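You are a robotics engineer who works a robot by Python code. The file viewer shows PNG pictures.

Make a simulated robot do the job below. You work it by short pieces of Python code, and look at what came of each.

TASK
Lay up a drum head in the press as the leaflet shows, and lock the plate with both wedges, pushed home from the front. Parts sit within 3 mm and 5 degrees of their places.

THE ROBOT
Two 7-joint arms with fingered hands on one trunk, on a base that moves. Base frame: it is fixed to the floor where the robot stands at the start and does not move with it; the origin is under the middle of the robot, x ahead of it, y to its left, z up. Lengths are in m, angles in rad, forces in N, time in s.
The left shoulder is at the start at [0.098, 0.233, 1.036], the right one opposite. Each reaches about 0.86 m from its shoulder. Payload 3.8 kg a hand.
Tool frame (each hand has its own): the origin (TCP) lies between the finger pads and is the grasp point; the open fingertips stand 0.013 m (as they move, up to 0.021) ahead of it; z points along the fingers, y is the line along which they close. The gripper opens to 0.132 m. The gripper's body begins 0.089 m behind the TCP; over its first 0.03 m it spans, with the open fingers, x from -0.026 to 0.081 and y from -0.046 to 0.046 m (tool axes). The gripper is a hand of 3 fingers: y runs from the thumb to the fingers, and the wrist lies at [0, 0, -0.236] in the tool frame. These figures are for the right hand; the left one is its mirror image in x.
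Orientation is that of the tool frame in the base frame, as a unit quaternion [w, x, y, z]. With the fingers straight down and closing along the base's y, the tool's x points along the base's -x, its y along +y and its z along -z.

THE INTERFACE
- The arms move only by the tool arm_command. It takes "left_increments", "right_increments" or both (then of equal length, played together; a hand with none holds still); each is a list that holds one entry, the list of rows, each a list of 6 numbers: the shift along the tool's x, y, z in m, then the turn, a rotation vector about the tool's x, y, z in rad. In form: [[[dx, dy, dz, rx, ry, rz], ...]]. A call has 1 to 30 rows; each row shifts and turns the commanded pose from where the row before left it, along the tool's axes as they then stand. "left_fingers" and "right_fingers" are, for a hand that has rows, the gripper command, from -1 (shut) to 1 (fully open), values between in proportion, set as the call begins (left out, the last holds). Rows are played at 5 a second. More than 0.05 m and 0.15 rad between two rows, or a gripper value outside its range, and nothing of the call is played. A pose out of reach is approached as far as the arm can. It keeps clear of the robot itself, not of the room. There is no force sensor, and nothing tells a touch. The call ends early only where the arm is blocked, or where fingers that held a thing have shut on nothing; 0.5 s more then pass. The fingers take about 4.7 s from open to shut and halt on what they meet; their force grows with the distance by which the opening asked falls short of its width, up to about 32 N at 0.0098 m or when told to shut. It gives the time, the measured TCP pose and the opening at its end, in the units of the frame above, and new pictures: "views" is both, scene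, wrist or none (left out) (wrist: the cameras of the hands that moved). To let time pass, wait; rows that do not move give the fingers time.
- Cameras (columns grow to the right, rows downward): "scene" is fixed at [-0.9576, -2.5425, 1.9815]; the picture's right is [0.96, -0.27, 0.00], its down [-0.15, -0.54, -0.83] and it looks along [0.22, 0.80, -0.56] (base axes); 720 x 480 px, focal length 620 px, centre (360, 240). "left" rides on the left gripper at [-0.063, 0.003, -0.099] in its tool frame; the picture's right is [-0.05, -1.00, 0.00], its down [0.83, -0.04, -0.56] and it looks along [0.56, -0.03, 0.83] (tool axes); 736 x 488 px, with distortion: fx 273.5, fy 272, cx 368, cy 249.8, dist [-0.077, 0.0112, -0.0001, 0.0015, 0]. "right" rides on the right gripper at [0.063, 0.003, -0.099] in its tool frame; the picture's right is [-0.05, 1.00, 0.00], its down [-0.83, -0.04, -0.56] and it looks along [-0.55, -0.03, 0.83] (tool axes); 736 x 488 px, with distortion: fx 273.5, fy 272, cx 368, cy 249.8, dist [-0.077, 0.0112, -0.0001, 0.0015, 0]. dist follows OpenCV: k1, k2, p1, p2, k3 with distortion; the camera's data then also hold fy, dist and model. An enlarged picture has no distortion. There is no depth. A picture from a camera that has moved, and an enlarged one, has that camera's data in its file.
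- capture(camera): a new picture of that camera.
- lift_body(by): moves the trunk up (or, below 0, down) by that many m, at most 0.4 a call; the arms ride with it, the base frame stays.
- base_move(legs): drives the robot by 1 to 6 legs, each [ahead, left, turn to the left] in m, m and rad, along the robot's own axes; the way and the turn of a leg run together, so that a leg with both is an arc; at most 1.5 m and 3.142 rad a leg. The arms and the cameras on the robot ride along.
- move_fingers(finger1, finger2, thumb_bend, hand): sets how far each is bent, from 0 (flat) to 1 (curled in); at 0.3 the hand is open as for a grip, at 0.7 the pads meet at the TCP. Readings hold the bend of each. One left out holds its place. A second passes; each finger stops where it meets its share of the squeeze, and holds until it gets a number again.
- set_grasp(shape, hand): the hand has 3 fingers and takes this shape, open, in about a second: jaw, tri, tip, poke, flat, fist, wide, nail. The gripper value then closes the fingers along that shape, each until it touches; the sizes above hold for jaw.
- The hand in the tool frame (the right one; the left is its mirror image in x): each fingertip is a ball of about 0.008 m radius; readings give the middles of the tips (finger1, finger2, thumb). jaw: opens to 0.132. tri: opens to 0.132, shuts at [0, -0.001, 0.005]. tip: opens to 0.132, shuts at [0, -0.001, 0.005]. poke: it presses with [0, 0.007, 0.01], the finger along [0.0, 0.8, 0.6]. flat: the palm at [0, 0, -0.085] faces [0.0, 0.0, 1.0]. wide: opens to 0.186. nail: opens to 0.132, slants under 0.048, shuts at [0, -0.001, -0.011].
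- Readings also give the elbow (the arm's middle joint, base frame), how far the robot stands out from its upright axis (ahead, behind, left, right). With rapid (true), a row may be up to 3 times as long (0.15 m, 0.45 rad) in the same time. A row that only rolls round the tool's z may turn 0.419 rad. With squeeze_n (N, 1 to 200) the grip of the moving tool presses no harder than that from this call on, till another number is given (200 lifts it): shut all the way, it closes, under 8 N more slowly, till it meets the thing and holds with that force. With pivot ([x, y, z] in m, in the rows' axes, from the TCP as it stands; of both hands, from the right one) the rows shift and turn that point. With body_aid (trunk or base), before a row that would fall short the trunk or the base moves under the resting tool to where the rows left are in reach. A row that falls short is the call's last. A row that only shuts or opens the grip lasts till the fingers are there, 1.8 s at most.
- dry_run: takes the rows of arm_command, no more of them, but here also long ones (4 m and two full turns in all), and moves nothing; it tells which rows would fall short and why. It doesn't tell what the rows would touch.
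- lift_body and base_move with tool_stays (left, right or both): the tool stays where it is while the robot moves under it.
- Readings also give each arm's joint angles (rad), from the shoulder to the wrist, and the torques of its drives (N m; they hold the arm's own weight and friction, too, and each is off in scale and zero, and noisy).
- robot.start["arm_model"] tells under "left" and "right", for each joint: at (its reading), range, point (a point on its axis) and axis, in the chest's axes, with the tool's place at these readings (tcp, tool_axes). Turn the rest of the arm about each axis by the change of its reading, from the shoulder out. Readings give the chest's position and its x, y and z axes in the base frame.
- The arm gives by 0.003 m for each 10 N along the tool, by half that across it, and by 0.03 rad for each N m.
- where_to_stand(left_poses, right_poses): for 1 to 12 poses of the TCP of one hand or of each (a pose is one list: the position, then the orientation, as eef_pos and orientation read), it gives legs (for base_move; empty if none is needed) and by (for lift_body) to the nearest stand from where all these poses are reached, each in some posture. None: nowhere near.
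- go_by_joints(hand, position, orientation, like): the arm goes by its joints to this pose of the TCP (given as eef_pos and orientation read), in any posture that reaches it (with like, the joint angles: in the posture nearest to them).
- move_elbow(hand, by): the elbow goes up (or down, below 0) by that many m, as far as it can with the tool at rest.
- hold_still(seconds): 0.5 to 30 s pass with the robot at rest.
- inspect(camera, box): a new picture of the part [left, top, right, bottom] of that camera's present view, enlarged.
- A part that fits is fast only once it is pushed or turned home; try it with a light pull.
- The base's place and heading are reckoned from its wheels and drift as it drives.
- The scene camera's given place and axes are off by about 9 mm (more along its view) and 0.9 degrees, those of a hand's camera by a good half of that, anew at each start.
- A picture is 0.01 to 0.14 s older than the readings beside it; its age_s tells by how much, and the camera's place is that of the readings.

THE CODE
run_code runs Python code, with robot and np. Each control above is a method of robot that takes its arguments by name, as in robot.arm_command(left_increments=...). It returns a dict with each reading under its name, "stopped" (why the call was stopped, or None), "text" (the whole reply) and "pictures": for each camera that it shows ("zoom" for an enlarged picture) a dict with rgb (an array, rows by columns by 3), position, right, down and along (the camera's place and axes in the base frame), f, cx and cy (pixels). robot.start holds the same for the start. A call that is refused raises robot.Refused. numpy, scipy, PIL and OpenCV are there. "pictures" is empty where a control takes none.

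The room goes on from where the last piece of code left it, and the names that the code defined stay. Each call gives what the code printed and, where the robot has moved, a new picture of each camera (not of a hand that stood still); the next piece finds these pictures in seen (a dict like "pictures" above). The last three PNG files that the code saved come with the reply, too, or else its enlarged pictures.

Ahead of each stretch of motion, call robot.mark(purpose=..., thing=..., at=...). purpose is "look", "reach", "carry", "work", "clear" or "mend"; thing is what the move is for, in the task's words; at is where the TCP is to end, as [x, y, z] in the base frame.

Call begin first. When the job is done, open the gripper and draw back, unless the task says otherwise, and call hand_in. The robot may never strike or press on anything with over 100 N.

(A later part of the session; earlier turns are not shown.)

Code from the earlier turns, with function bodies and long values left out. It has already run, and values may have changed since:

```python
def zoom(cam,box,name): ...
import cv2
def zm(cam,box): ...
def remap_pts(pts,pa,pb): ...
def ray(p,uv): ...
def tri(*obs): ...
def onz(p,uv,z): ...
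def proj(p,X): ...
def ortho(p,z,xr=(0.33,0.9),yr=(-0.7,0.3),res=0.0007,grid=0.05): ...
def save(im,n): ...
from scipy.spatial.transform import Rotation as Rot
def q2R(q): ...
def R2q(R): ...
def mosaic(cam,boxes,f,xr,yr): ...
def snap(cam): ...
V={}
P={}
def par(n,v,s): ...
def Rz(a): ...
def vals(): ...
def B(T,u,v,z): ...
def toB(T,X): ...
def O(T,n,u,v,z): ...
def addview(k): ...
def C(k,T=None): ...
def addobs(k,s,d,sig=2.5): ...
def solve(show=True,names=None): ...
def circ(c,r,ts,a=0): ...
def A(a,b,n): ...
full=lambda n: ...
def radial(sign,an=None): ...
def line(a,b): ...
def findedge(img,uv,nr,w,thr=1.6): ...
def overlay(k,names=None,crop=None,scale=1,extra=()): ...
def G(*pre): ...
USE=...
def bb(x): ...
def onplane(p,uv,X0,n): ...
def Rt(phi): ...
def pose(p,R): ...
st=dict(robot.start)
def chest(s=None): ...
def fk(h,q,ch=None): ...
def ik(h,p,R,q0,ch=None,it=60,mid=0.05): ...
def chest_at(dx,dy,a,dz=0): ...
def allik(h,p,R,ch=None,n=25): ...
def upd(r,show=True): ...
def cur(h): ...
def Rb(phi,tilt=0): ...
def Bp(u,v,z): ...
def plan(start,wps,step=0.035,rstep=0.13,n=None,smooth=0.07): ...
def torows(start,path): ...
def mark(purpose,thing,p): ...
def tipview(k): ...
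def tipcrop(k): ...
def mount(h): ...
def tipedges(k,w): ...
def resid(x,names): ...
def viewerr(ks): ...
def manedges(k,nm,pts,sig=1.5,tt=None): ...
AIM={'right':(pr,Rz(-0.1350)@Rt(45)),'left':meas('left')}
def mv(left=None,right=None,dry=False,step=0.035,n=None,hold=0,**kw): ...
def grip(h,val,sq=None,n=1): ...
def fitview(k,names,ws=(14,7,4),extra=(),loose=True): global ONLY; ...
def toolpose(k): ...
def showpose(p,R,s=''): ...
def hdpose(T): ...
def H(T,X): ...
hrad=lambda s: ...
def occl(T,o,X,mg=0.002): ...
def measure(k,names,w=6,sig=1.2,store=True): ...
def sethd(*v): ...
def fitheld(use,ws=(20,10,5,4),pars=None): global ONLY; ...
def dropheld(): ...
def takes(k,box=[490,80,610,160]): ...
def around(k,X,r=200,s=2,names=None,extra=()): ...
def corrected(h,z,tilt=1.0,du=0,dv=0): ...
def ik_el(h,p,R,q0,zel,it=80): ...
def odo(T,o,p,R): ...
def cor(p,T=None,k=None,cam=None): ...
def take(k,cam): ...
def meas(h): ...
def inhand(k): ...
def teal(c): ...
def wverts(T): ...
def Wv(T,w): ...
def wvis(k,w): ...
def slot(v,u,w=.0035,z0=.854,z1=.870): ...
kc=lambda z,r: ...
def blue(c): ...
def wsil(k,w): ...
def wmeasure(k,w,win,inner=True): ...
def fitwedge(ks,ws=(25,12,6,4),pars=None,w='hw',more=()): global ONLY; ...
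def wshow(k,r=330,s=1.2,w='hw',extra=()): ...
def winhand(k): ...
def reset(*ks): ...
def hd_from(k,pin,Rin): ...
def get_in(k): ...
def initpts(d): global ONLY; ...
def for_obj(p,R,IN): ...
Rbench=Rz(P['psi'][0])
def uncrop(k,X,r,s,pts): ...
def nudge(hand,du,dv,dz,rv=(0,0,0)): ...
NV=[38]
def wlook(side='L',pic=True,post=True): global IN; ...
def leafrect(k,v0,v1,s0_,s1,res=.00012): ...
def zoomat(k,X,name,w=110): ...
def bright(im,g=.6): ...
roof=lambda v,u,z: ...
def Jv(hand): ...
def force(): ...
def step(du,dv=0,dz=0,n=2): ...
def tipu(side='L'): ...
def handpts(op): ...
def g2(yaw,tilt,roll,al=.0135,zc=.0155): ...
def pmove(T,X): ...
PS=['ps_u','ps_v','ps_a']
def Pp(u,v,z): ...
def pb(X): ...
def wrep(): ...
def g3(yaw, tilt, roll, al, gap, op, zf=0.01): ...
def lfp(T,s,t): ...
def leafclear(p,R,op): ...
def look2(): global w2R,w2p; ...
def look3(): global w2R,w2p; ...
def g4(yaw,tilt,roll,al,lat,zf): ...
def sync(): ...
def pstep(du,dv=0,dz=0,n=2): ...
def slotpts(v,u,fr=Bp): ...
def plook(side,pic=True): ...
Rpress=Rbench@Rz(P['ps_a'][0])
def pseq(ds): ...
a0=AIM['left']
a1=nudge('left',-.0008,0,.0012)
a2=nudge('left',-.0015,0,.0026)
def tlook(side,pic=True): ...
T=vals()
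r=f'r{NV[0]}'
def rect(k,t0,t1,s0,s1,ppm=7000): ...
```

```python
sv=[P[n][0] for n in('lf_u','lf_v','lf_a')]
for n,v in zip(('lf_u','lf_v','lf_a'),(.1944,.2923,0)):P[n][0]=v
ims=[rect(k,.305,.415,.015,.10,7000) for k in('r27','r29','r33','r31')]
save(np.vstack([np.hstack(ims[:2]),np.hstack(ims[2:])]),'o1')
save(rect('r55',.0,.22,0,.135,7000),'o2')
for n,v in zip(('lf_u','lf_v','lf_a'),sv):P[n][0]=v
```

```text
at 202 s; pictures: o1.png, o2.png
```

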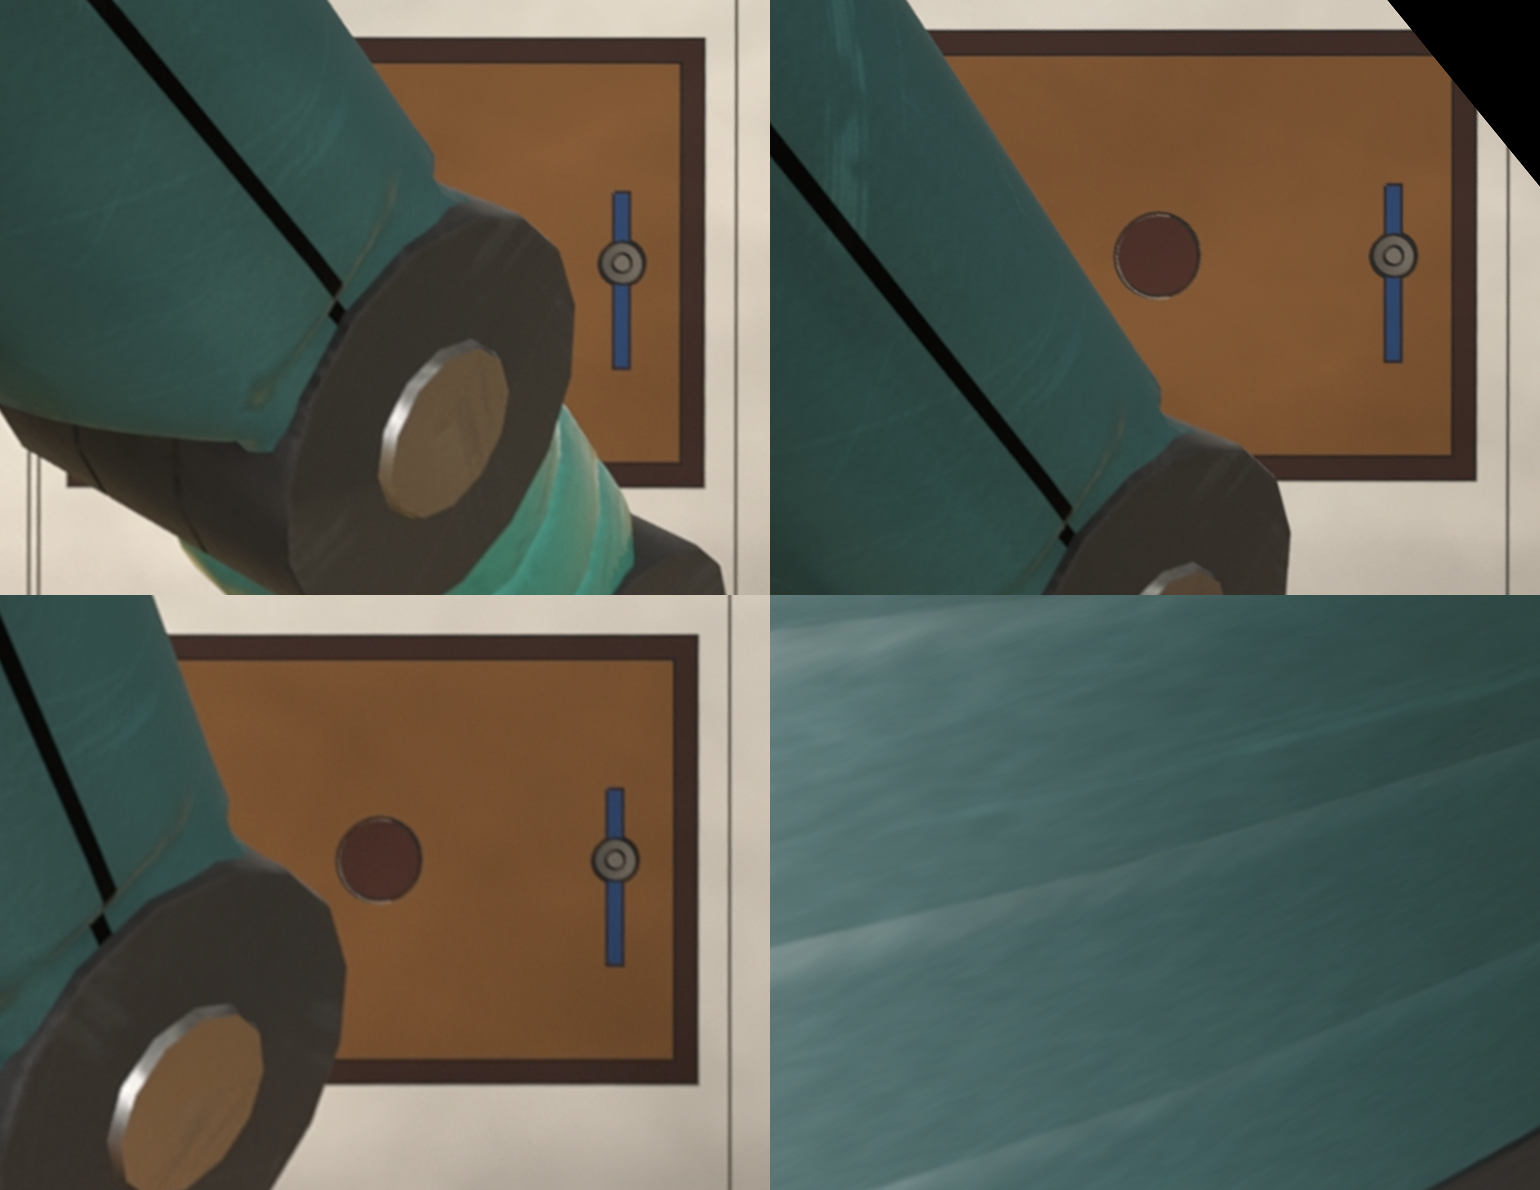

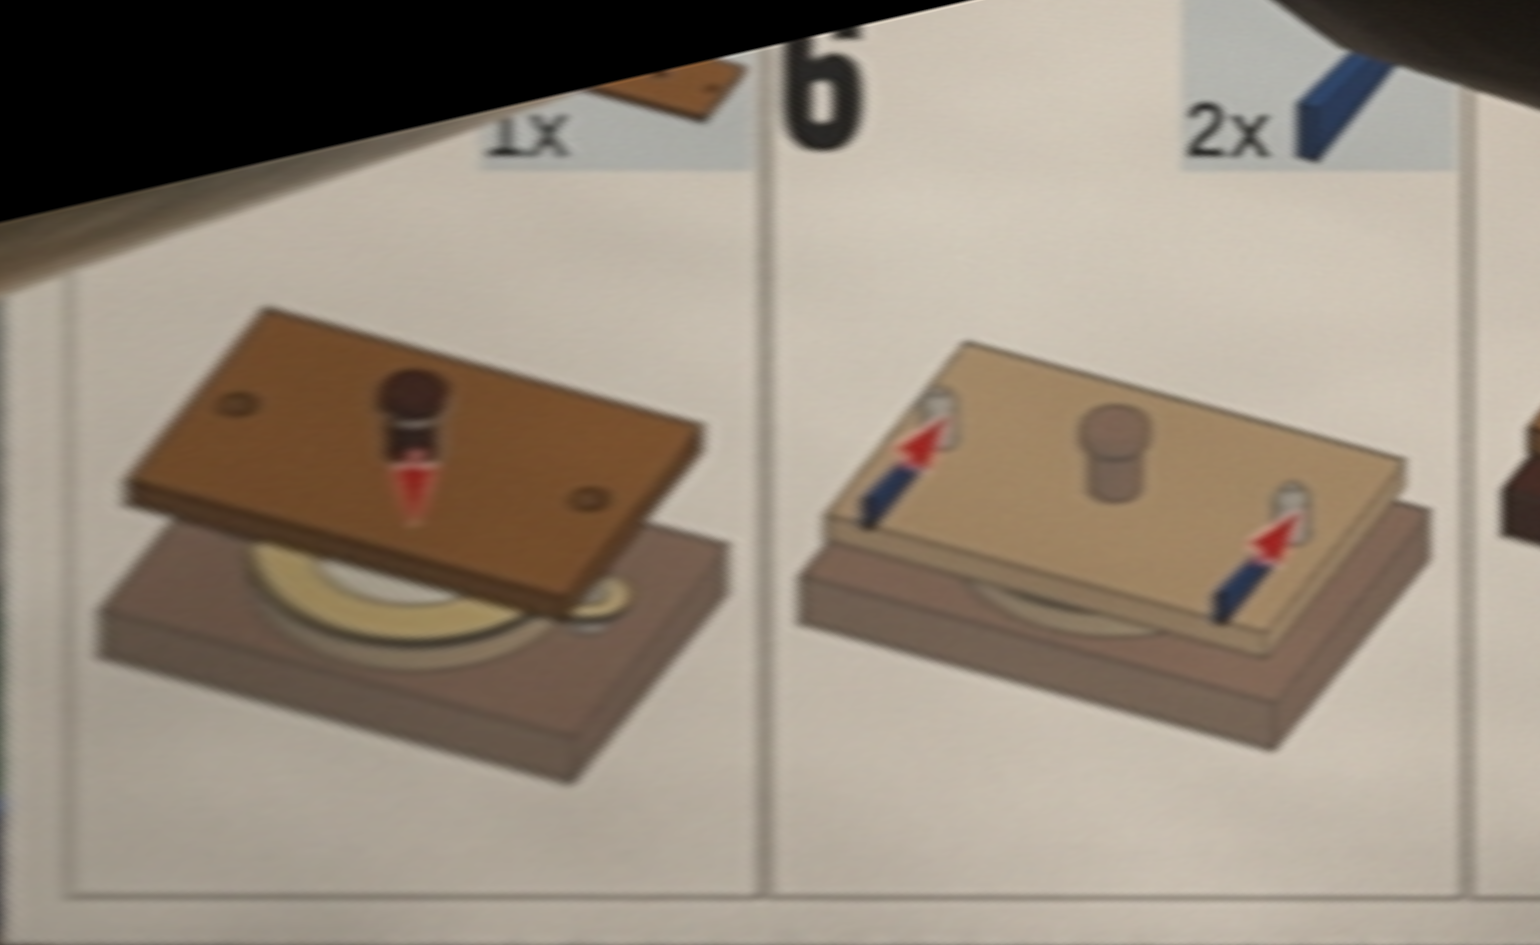

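```python
pseq([(.0013,-.0003,0)]*2);sethd(*bb(Pp(-.036,-.0997,.8582)),P['ps_a'][0]+.004,0,0);tlook('R')
```

```text
None aim [-0.0351 -0.08    0.8726] at [-0.0374 -0.0804  0.8725] F [10.5 -0.6  1.2] 0.0185
cost 13.80119724853222 111
hd_u -0.0330±0.0; hd_v -0.0985±0.4; hd_a -0.0174±3.7; hd_ru -0.0241±19.5
PRESS frame: head bottom [-0.036  -0.1001  0.8582] tip bottom [ 0.0388 -0.0993  0.8582] tip top [ 0.0388 -0.0991  0.8655] yaw 0.58 roll -1.38 pitch 0.00
tool [-0.0429 -0.0804  0.8731] aim [-0.0385 -0.0815  0.8726] thumb [-0.043  -0.0976  0.8689] F [10.5 -0.6  1.2]
at 203 s; pictures: scene, o1.png
```

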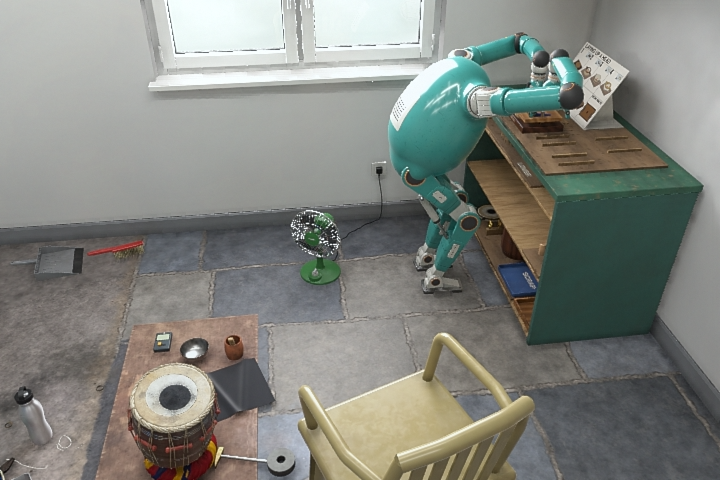

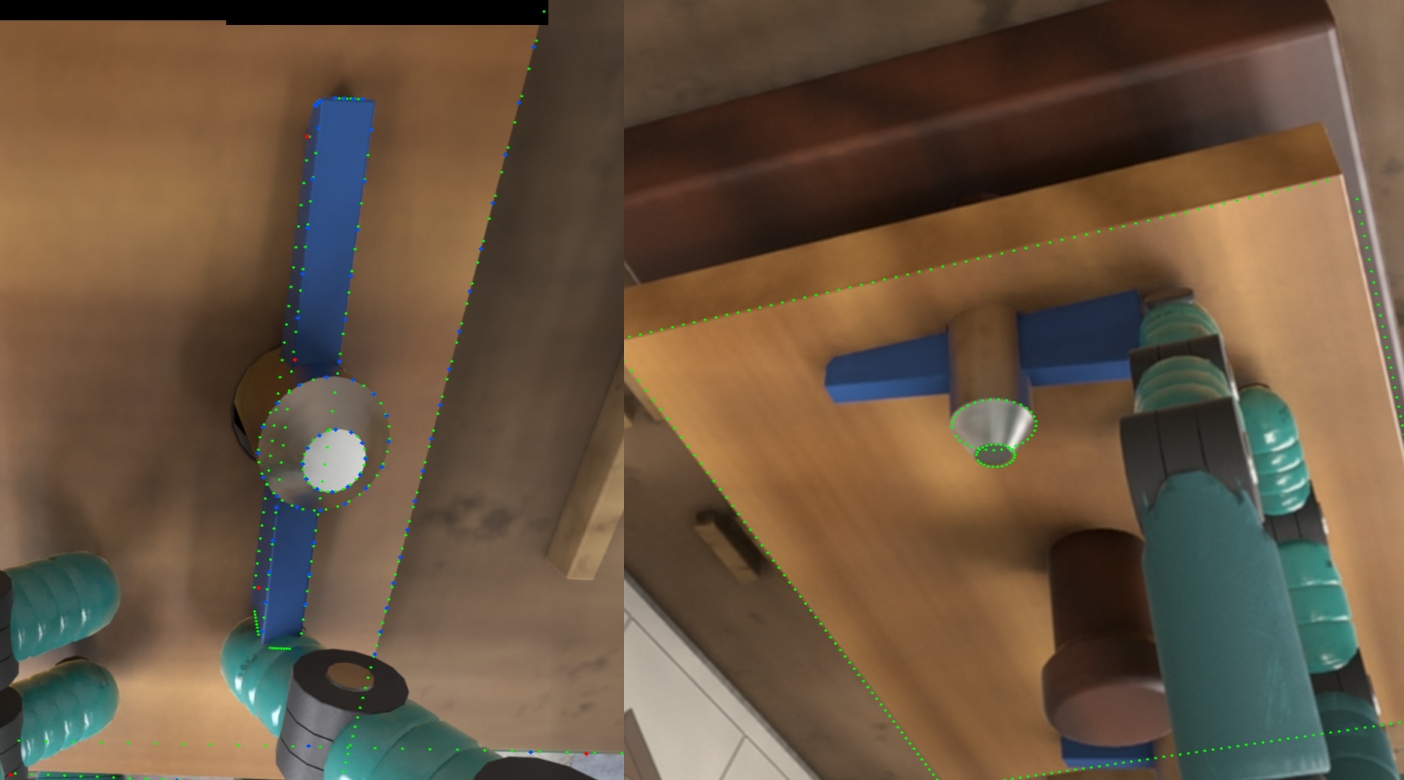

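```python
Rc=Rpress@Rot.from_euler('x',4,degrees=True).as_matrix()@Rt(0);R0=AIM['left'][1]
showpose(Pp(-.028,-.0988,.8742),Rc)
mark('work','second wedge',Pp(-.030,-.0988,.8742))
mv(left=[(Pp(-.047,-.0820,.8735),R0,.005),(Pp(-.0495,-.091,.8742),R0,.006),(Pp(-.043,-.0990,.8742),Rc,.006),(Pp(-.0285,-.0990,.8742),Rc,.006)])
tlook('R');k=f'l{NV[0]}';winhand(k)
```

```text
[-0.025  -0.0975  0.8742] yaw -1.58 z [ 0.0019  0.0697 -0.9976]
stopped: None clock 204.8
left B [-0.0214 -0.1001  0.8748] yaw-ps -1.14 z [ 0.0024  0.0622 -0.9981] w 0.0194 [0.64, 0.64, 0.64] q [2.206, 0.742, -1.26, 1.955, -1.361, 1.667, 0.12]
right B [-0.0435 -0.2738  0.9378] yaw-ps 72.79 z [ 0.0039 -0.0046 -1.    ] w 0.1319 [0.3, 0.3, 0.29] q [2.244, 1.388, -1.183, 2.258, -1.122, 1.665, 1.719]
base [0.0936, -0.1824, -0.14] chest [0.1461, -0.1898, 1.0271]
left 10 rows; err mm [ 3.6 -0.1  0.6] mrad [-7.6 -1.   9.5] elbow [-0.0107  0.1836  1.0938] tips [[-0.0121, 0.0175, 0.0052], [0.0125, 0.0174, 0.0049], [0.0, -0.019, 0.0037]]
cost 13.811152003047331 118
hd_u -0.0331±0.0; hd_v -0.0987±0.1; hd_a -0.0155±1.3; hd_ru -0.0364±5.7
PRESS frame: head bottom [-0.036  -0.1002  0.8582] tip bottom [ 0.0388 -0.0993  0.8582] tip top [ 0.0387 -0.099   0.8655] yaw 0.69 roll -2.08 pitch 0.00
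tool [-0.0282 -0.0984  0.8751] aim [-0.0285 -0.099   0.8742] thumb [-0.0281 -0.1171  0.8702] F [0.  0.3 1.8]
wedge in hand [ 0.008  -0.0029  0.0167] axis [-0.9999  0.0098  0.0092] up [-0.0082  0.1024 -0.9947]
tips in wedge frame [[0.0202, 0.0189, 0.0137], [-0.0044, 0.0191, 0.0138], [0.0077, -0.0174, 0.0113]]
at 205 s; pictures: scene, left, o1.png
```

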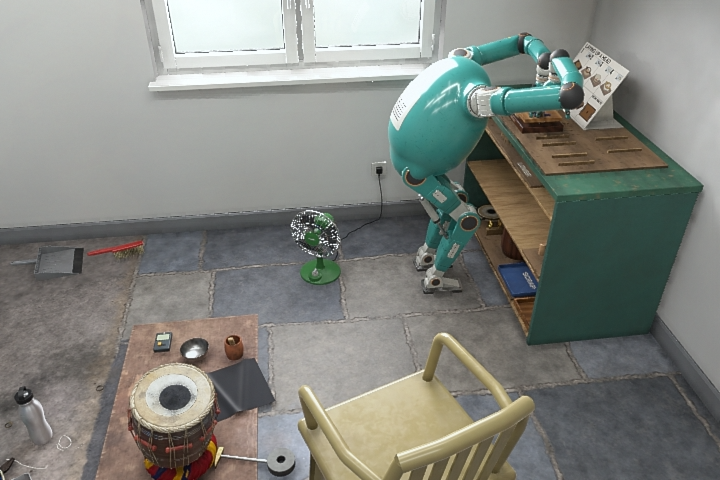

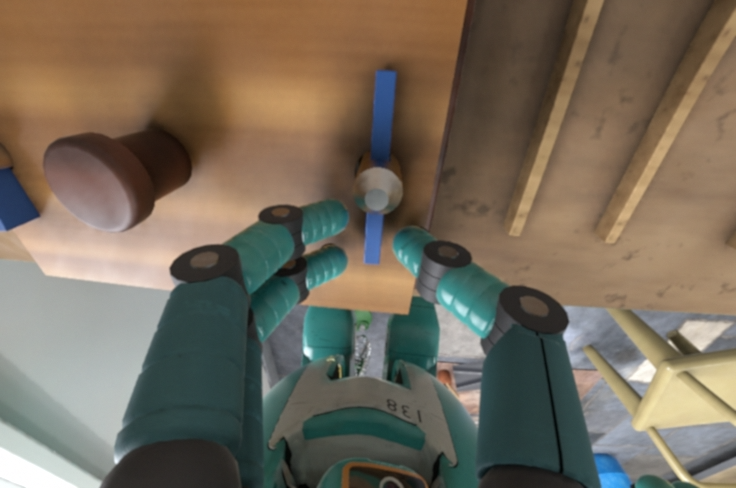

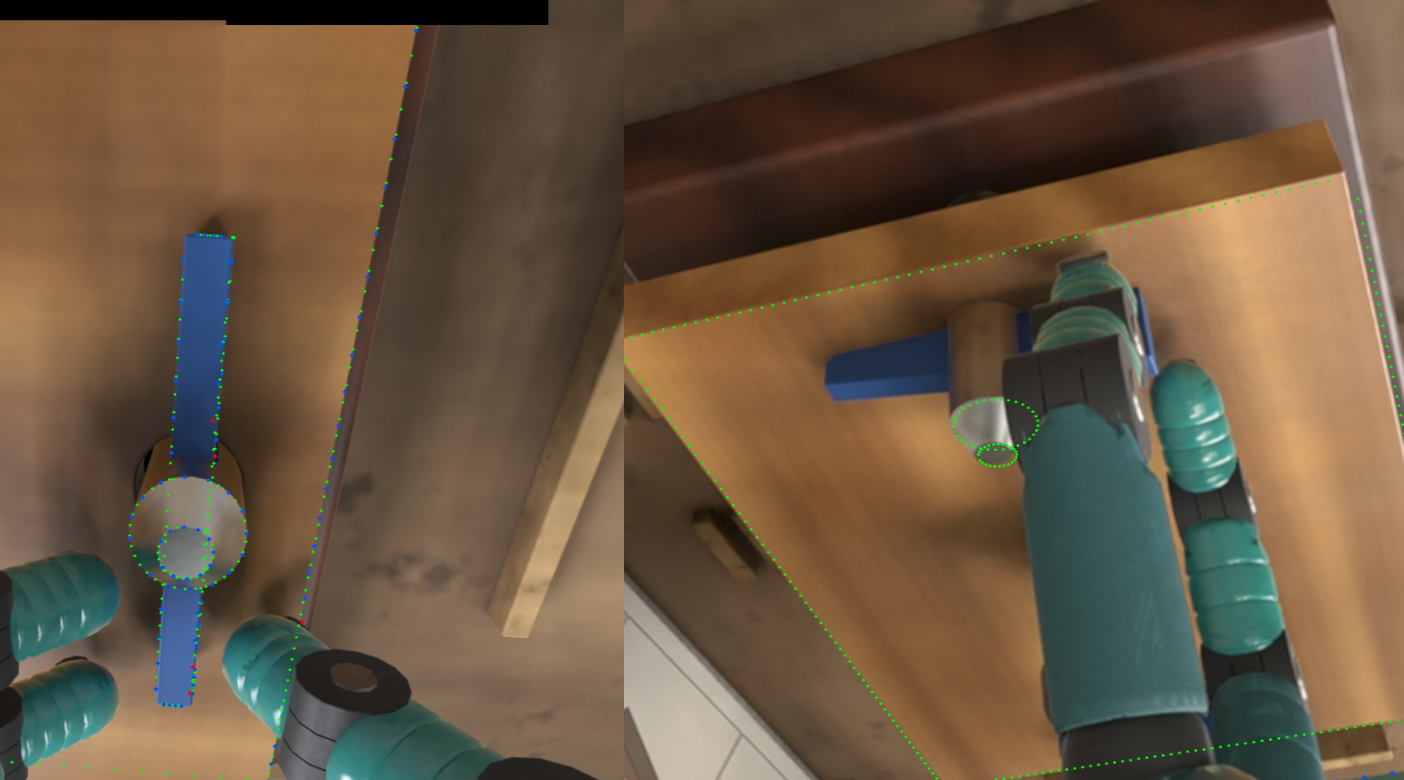

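```python
sync()
a=nudge('left',0,-.0008,-.001)
r=upd(robot.arm_command(left_increments=[torows(AIM['left'],[a,a,a,a,a])],left_fingers=-1,squeeze_n=12),False);AIM['left']=a
print(r['stopped'],st['left_width'],st['left_fingertips'],force())
f0=force()
pseq([(-.0011,0,0)]*2);tlook('R')
```

```text
None 0.0037 [[-0.0114, 0.0086, 0.0053], [0.0121, 0.0095, 0.0053], [0.0008, -0.0099, 0.0037]] [0.7 0.2 4.4]
None aim [-0.0274 -0.0978  0.8741] at [-0.0237 -0.0983  0.8725] F [-3.6  0.4  3.8] 0.0033
cost 10.876209712258818 102
hd_u -0.0334±0.0; hd_v -0.0986±0.1; hd_a -0.0166±2.2; hd_ru -0.0337±7.1
PRESS frame: head bottom [-0.0363 -0.1001  0.8582] tip bottom [ 0.0385 -0.0993  0.8582] tip top [ 0.0385 -0.0991  0.8655] yaw 0.63 roll -1.93 pitch 0.00
tool [-0.0286 -0.0999  0.8734] aim [-0.0304 -0.0992  0.8741] thumb [-0.0294 -0.1095  0.8691] F [-3.6  0.4  3.8]
at 207 s; pictures: scene, left, o1.png
```

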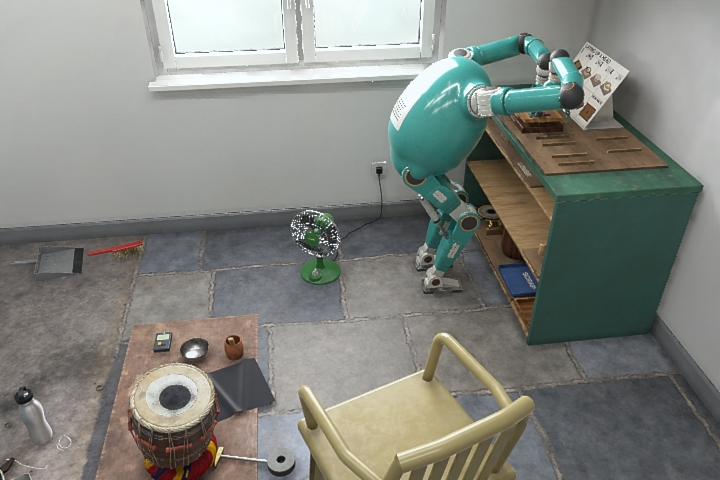

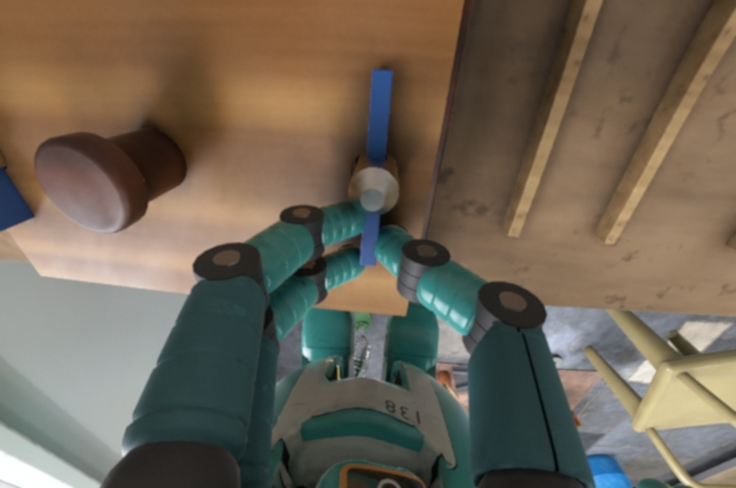

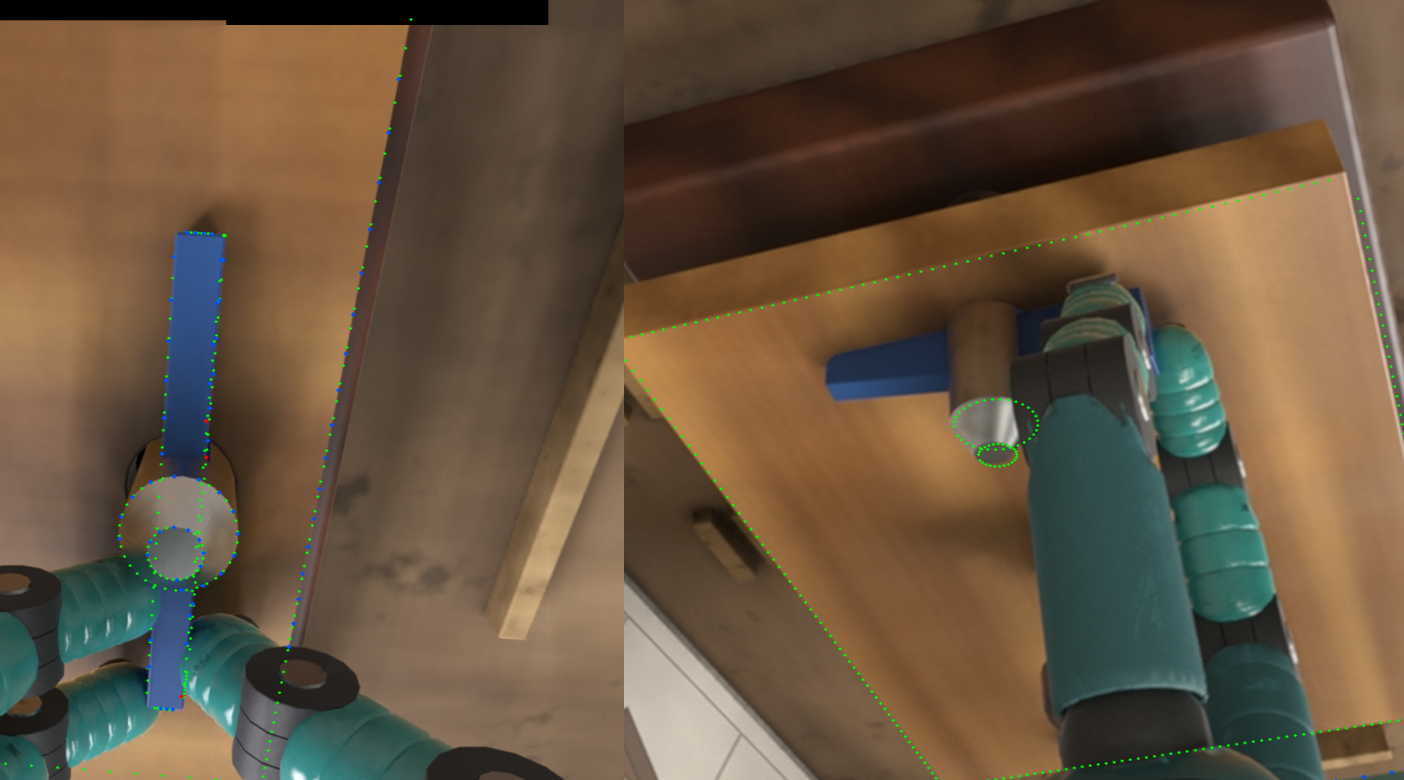

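```python
pseq([(.002,-.0002,-.0004),(.002,0,-.0002),(.0017,0,0)]);tlook('R')
```

```text
None aim [-0.0217 -0.0982  0.8735] at [-0.0225 -0.0991  0.8731] F [6.8 1.3 2.8] 0.0032
cost 12.523003880928218 100
hd_u -0.0330±0.0; hd_v -0.0985±0.2; hd_a -0.0187±2.5; hd_ru -0.0319±7.1
PRESS frame: head bottom [-0.036  -0.1     0.8582] tip bottom [ 0.0388 -0.0993  0.8582] tip top [ 0.0388 -0.0991  0.8655] yaw 0.51 roll -1.83 pitch 0.00
tool [-0.0277 -0.0996  0.8735] aim [-0.0247 -0.0994  0.8735] thumb [-0.0284 -0.1093  0.8692] F [6.8 1.3 2.8]
at 208 s; pictures: scene, o1.png
```

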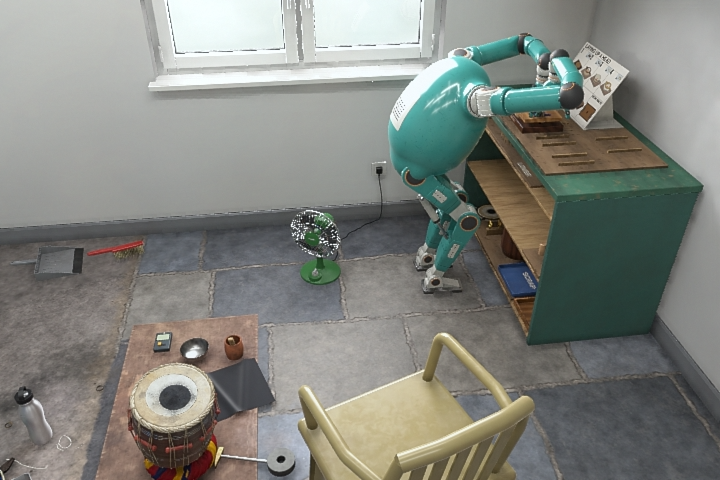

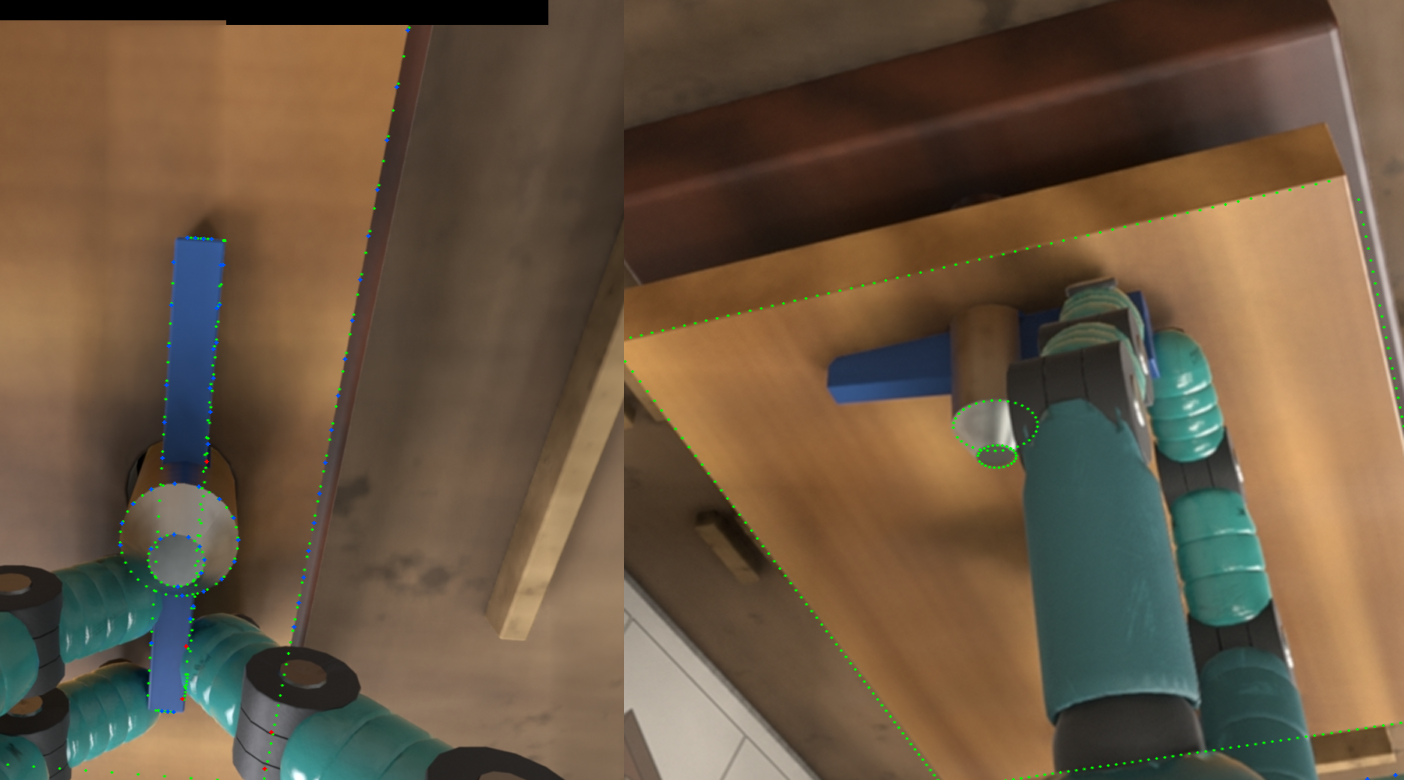

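```python
pe=Bp(-.055,.02,1.0);Re=Rbench@Rot.from_euler('y',-10,degrees=True).as_matrix()@Rt(0)
a0=AIM['left'];a1=nudge('left',-.003,0,0);a2=nudge('left',-.004,0,.002);a3=nudge('left',-.012,.002,.055)
path=[a1,a1,a2]+plan(a2,[(a3[0],a3[1],.02),(pe,Re,.035)])
rows=torows(a0,path);print(robot.dry_run(left_increments=[rows])['text'])
mark('clear','press',pe)
r=upd(robot.arm_command(left_increments=[rows],left_fingers=0.10/0.093-1));AIM['left']=(pe,Re);print(bb(st['left_elbow']))
NV[0]+=1;l,r=f'l{NV[0]}',f'r{NV[0]}';take(l,'left');take(r,'right')
fitview(r,G('mat_l','mat_f'),(14,6));fitview(r,G('mat_l','mat_f','sp_r','sp_b','sp_f','topR','coneR','topL'),(14,7,4),PS)
fitview(l,G('mat_f','mat_l','sp_l','sp_r'),(24,12));fitview(l,G('mat_f','mat_l','sp_l','sp_r','top','cone'),(16,8,4))
ONLY=[l,r];solve(True,[f'{k}_{a}{i}' for k in (l,r) for a in 'tr' for i in range(3)]+PS+['sp_u','sp_v','sp_z','sp_a']);ONLY=None
ex=[]
for v in(.0998,-.0998):
    sethd(*bb(Pp(-.036,v,.858)),P['ps_a'][0],0,0);fitwedge([l],(10,6),['hd_u','hd_v','hd_a']);fitwedge([l,r],(6,4));wrep();ex.append(Wv(vals(),'hw'));dropheld()
c=proj(C(l),Pp(0,0,.858))[0]
save(overlay(l,USE[l],(c[0]-750,max(0,c[1]-400),c[0]+750,c[1]+480),1,ex),'o1')
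save(around(r,Bp(0,0,.86),480,1,[],ex),'o2')
```

```text
every row is in reach
left fingertips at the last pose, as now bent (base frame): [[0.491, -0.108, 0.996], [0.467, -0.106, 0.992], [0.477, -0.125, 0.995]]
stopped: None clock 210.6
left B [-0.0534  0.0196  0.9965] yaw-ps 0.10 z [ 0.1677  0.0014 -0.9858] w 0.0981 [0.4, 0.4, 0.41] q [2.335, 1.196, -0.993, 2.248, -1.121, 1.791, 0.096]
right B [-0.0433 -0.2744  0.9386] yaw-ps 72.69 z [ 0.0039 -0.0046 -1.    ] w 0.1319 [0.3, 0.3, 0.29] q [2.25, 1.389, -1.18, 2.257, -1.119, 1.669, 1.719]
base [0.0936, -0.1824, -0.14] chest [0.146, -0.1911, 1.0255]
[-0.08    0.3081  1.1514]
cost 15.10150945195446 326
ps_u 0.0057±0.2; ps_v 0.0007±0.3; ps_a -0.0205±0.8; sp_u -0.0006±0.1; sp_v 0.0008±0.1; sp_z 0.8574±0.1; sp_a 0.0020±0.8
cost 6.137251743457579 191
hd_u -0.0300±0.1; hd_v 0.1004±0.1; hd_a 0.0008±2.3
cost 16.317107583941258 395
hd_u -0.0300±0.1; hd_v 0.1003±0.2; hd_z 0.8580±0.2; hd_a 0.0009±2.9; hd_ru -0.0081±9.9; hd_rv -0.0014±4.3
PRESS frame: head bottom [-0.0378  0.0988  0.858 ] tip bottom [0.037  0.1004 0.8582] tip top [0.037  0.1004 0.8654] yaw 1.23 roll -0.46 pitch -0.08
cost 7.2156951433011285 194
hd_u -0.0329±0.1; hd_v -0.0981±0.1; hd_a -0.0157±2.4
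cost 16.486635519062286 416
hd_u -0.0329±0.1; hd_v -0.0982±0.1; hd_z 0.8579±0.1; hd_a -0.0147±2.3; hd_ru 0.0002±10.9; hd_rv -0.0016±2.6
PRESS frame: head bottom [-0.0366 -0.0997  0.8579] tip bottom [ 0.0382 -0.0993  0.858 ] tip top [ 0.0382 -0.0993  0.8653] yaw 0.33 roll 0.01 pitch -0.09
at 211 s; pictures: scene, left, o1.png, o2.png
```

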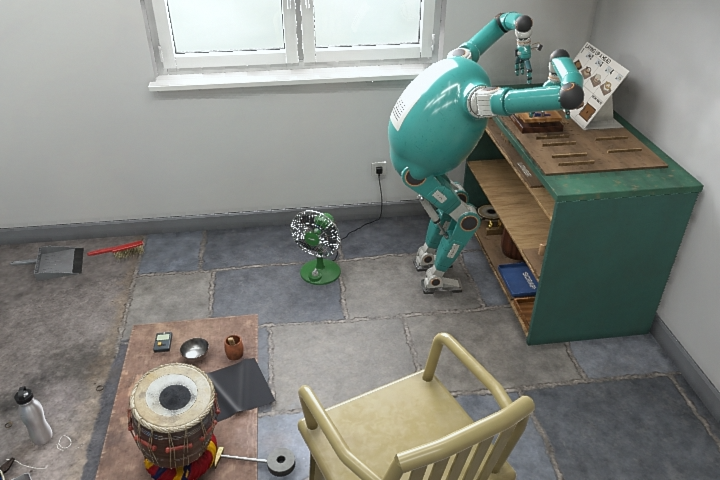

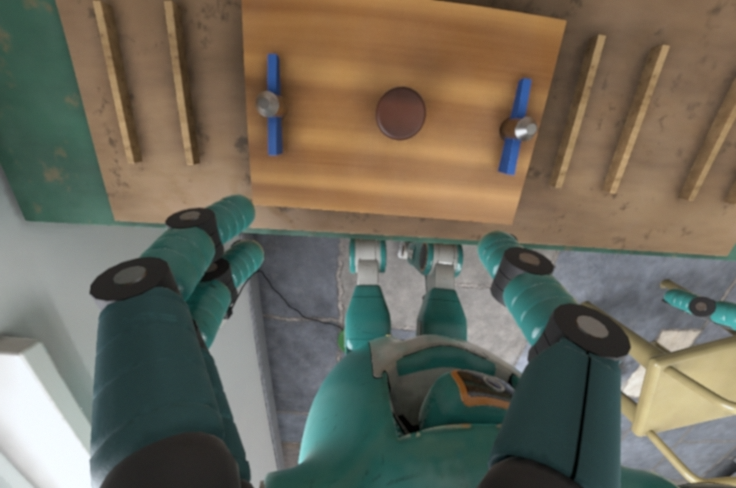

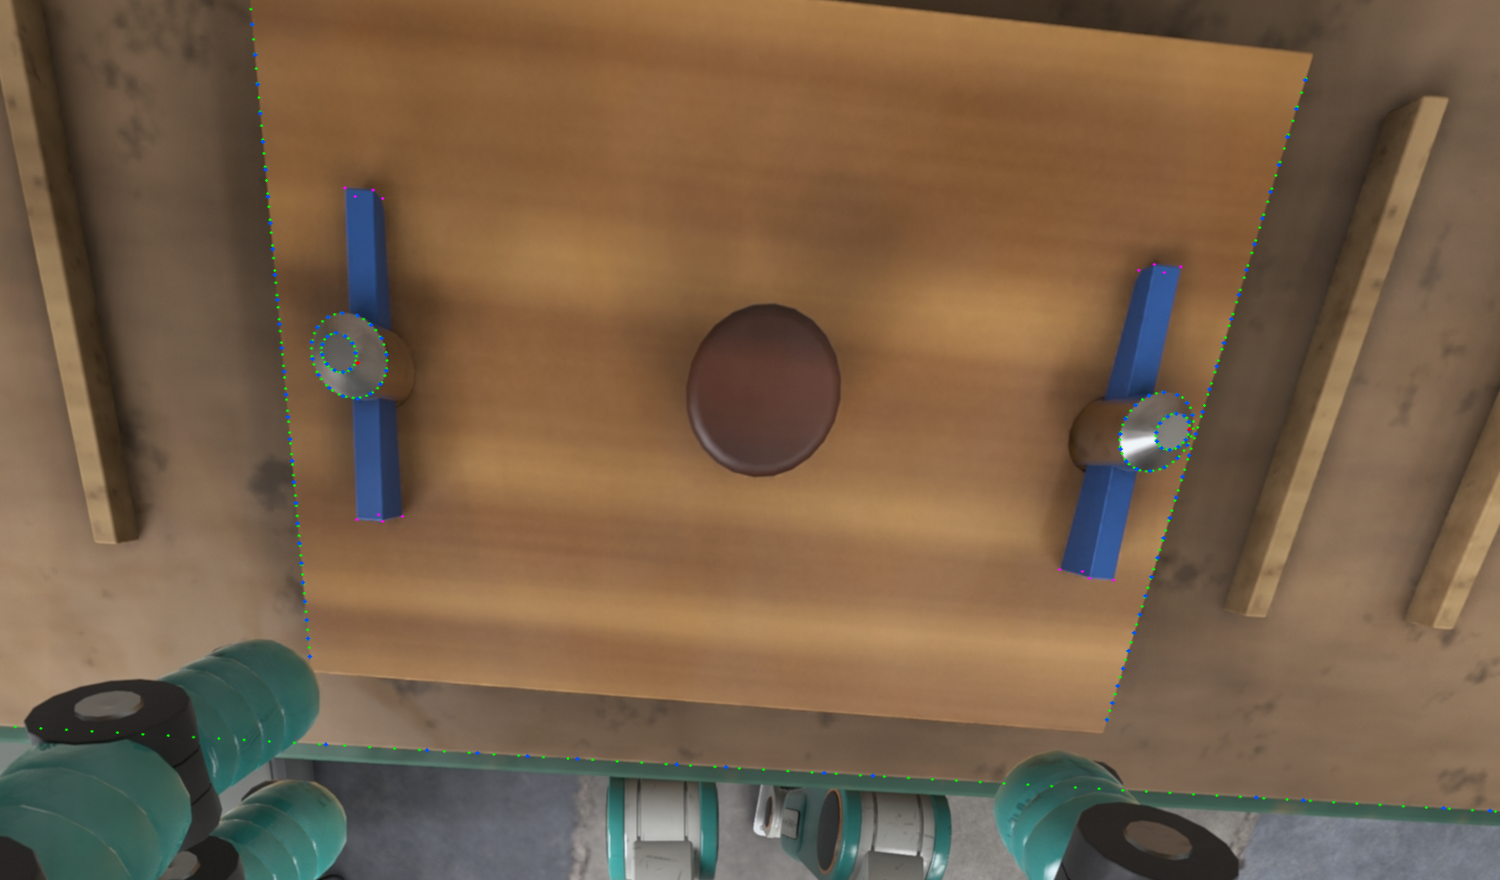

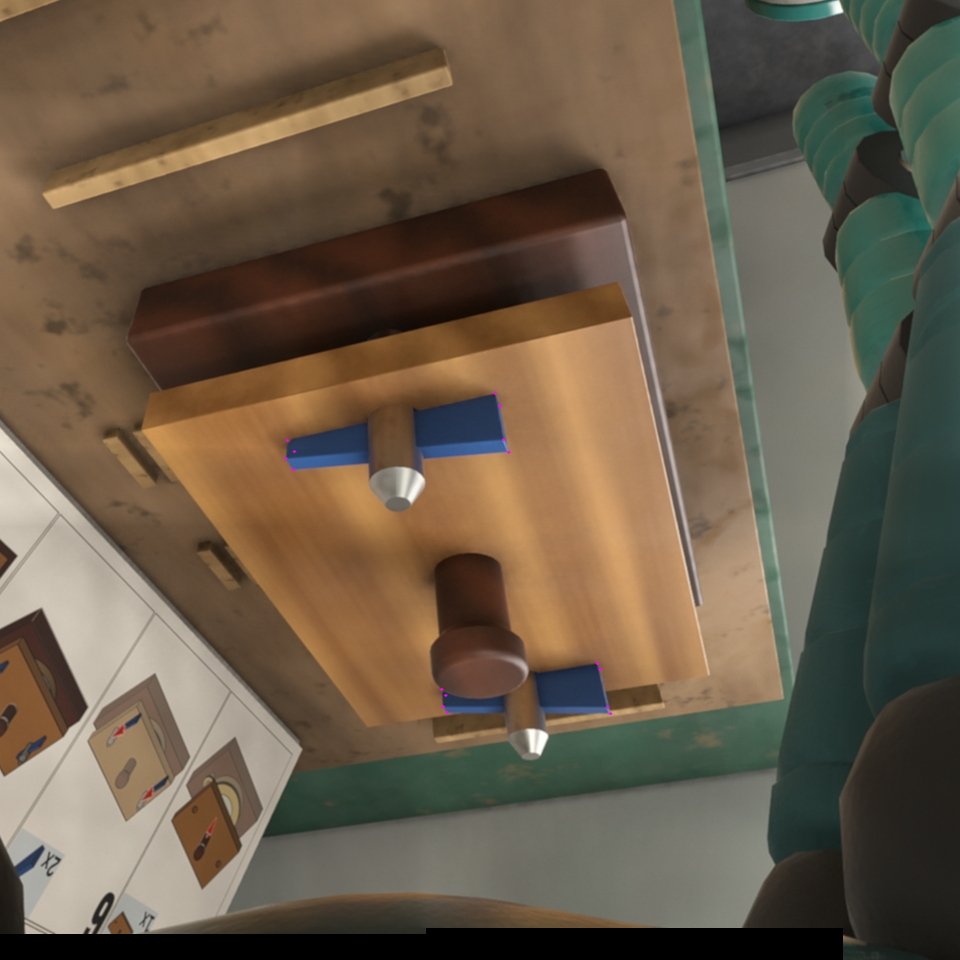

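```python
ims=[]
for k in ['r55','r64','r66','r73','r75','r81','r85',r]:
    im=around(k,Pp(0,.0998,.868),100,3.5,[])[200:520].copy();cv2.putText(im,f"{k} {V[k]['st']['clock']}",(5,25),0,.8,(255,255,255),2);ims.append(im)
save(np.hstack([np.vstack(ims[:4]),np.vstack(ims[4:])]),'o1')
```

```text
at 211 s; pictures: o1.png
```

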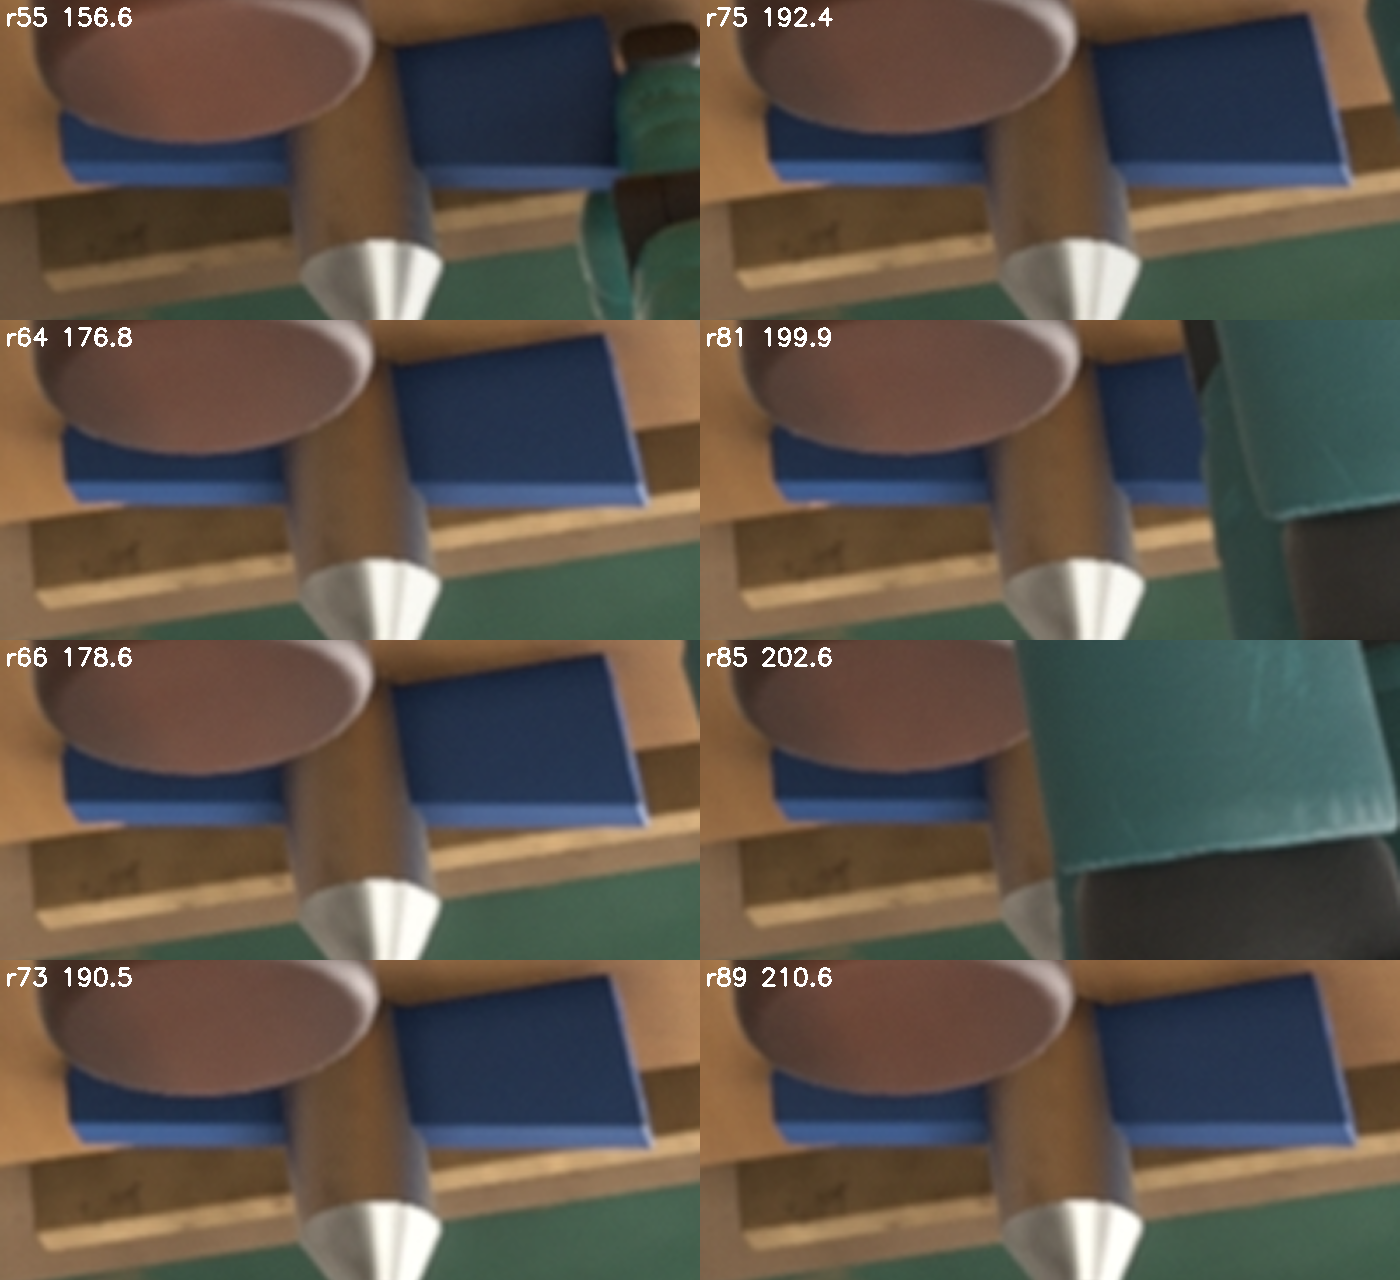

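```python
def patch(k,X,rx,ry):
    c=proj(C(k),X)[0];M=np.array([[4,0,-4*(c[0]-rx)],[0,4,-4*(c[1]-ry)]],float);return cv2.warpAffine(V[k]['rgb'],M,(8*rx,8*ry),flags=cv2.INTER_CUBIC).astype(np.float32),c
def shift(k,k0,X,rx,ry):
    t,c0=patch(k0,X,rx,ry);a,c=patch(k,X,rx+8,ry+8);m=cv2.matchTemplate(a,t,cv2.TM_CCOEFF_NORMED);_,mx,_,loc=cv2.minMaxLoc(m);return (np.array(loc)-32)/4+c-c0,mx
def creep(k,v=.0998,k0='r66'):
    s=1 if v>0 else 2
    dp,m1=shift(k,k0,Pp(0,v,.885),22*s,14*s);dt,m2=shift(k,k0,Pp(.037,v,.863),8*s,9*s);dh,m3=shift(k,k0,Pp(-.037,v,.868),10*s,14*s)
    e=(proj(C(k),Pp(.001,v,.87))-proj(C(k),Pp(0,v,.87)))[0];f=lambda d:round(float((d-dp)@e/(e@e)),2)
    return f(dt) if min(m1,m2)>.95 else None,f(dh) if min(m1,m3)>.95 else None
for k in ['r55']+[f'r{i}' for i in range(64,NV[0]+1)]:
    print(k,V[k]['st']['clock'],creep(k))
```

```text
r55 156.6 (0.7, None)
r64 176.8 (-0.02, -0.01)
r65 177.9 (-0.03, -0.02)
r66 178.6 (0.0, 0.0)
r67 179.5 (-0.01, None)
r68 181.8 (None, None)
r69 182.6 (None, None)
r70 183.4 (None, None)
r71 185.5 (None, None)
r72 188.7 (None, None)
r73 190.5 (-0.45, -0.58)
r74 191.2 (-0.33, -0.57)
r75 192.4 (-0.47, -0.57)
r76 193.7 (None, None)
r77 194.6 (None, None)
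r78 195.2 (None, None)
r79 195.9 (None, None)
r80 196.6 (None, None)
r81 199.9 (-0.6, None)
r82 200.8 (None, None)
r83 201.4 (None, None)
r84 202.0 (None, None)
r85 202.6 (None, None)
r86 204.8 (None, None)
r87 207.0 (None, None)
r88 207.8 (None, None)
r89 210.6 (-0.76, -0.73)
at 211 s; pictures: none, as the robot has not moved
```

```python
Rpress=Rbench@Rz(P['ps_a'][0]);AIM['left']=toolpose(l)
Rs_=Rpress@Rot.from_euler('y',-8,degrees=True).as_matrix()@Rt(-90)
ps_=Pp(-.0172,.0995,.877);pa=ps_+[0,0,.010]
print(pb(ps_+Rs_@[0,-.0296,.004]),pb(ps_+Rs_@[.012,.0283,.005]),pb(ps_+Rs_@[-.069,0,-.106]))
way=[(ps_+[0,0,.045],Rs_,.03),(pa,Rs_,.014)]
mv(left=way,dry=True)
q0=np.array(st['left_joint angles']);q0[6]-=1.6
print([bb(ik_el('left',ps_,Rs_,q0,z)[2]) for z in(1.05,1.1,1.15)])
```

```text
[-0.046   0.0995  0.8689] [0.0115 0.1115 0.876 ] [-0.032   0.0305  0.982 ]
17 every row is in reach
left fingertips at the last pose, as now bent (base frame): [[0.589, -0.063, 0.892], [0.593, -0.039, 0.892], [0.477, -0.033, 0.876]]
[array([-0.1202,  0.3835,  1.05  ]), array([-0.1346,  0.3856,  1.1   ]), array([-0.149,  0.378,  1.15 ])]
at 211 s; pictures: scene
```

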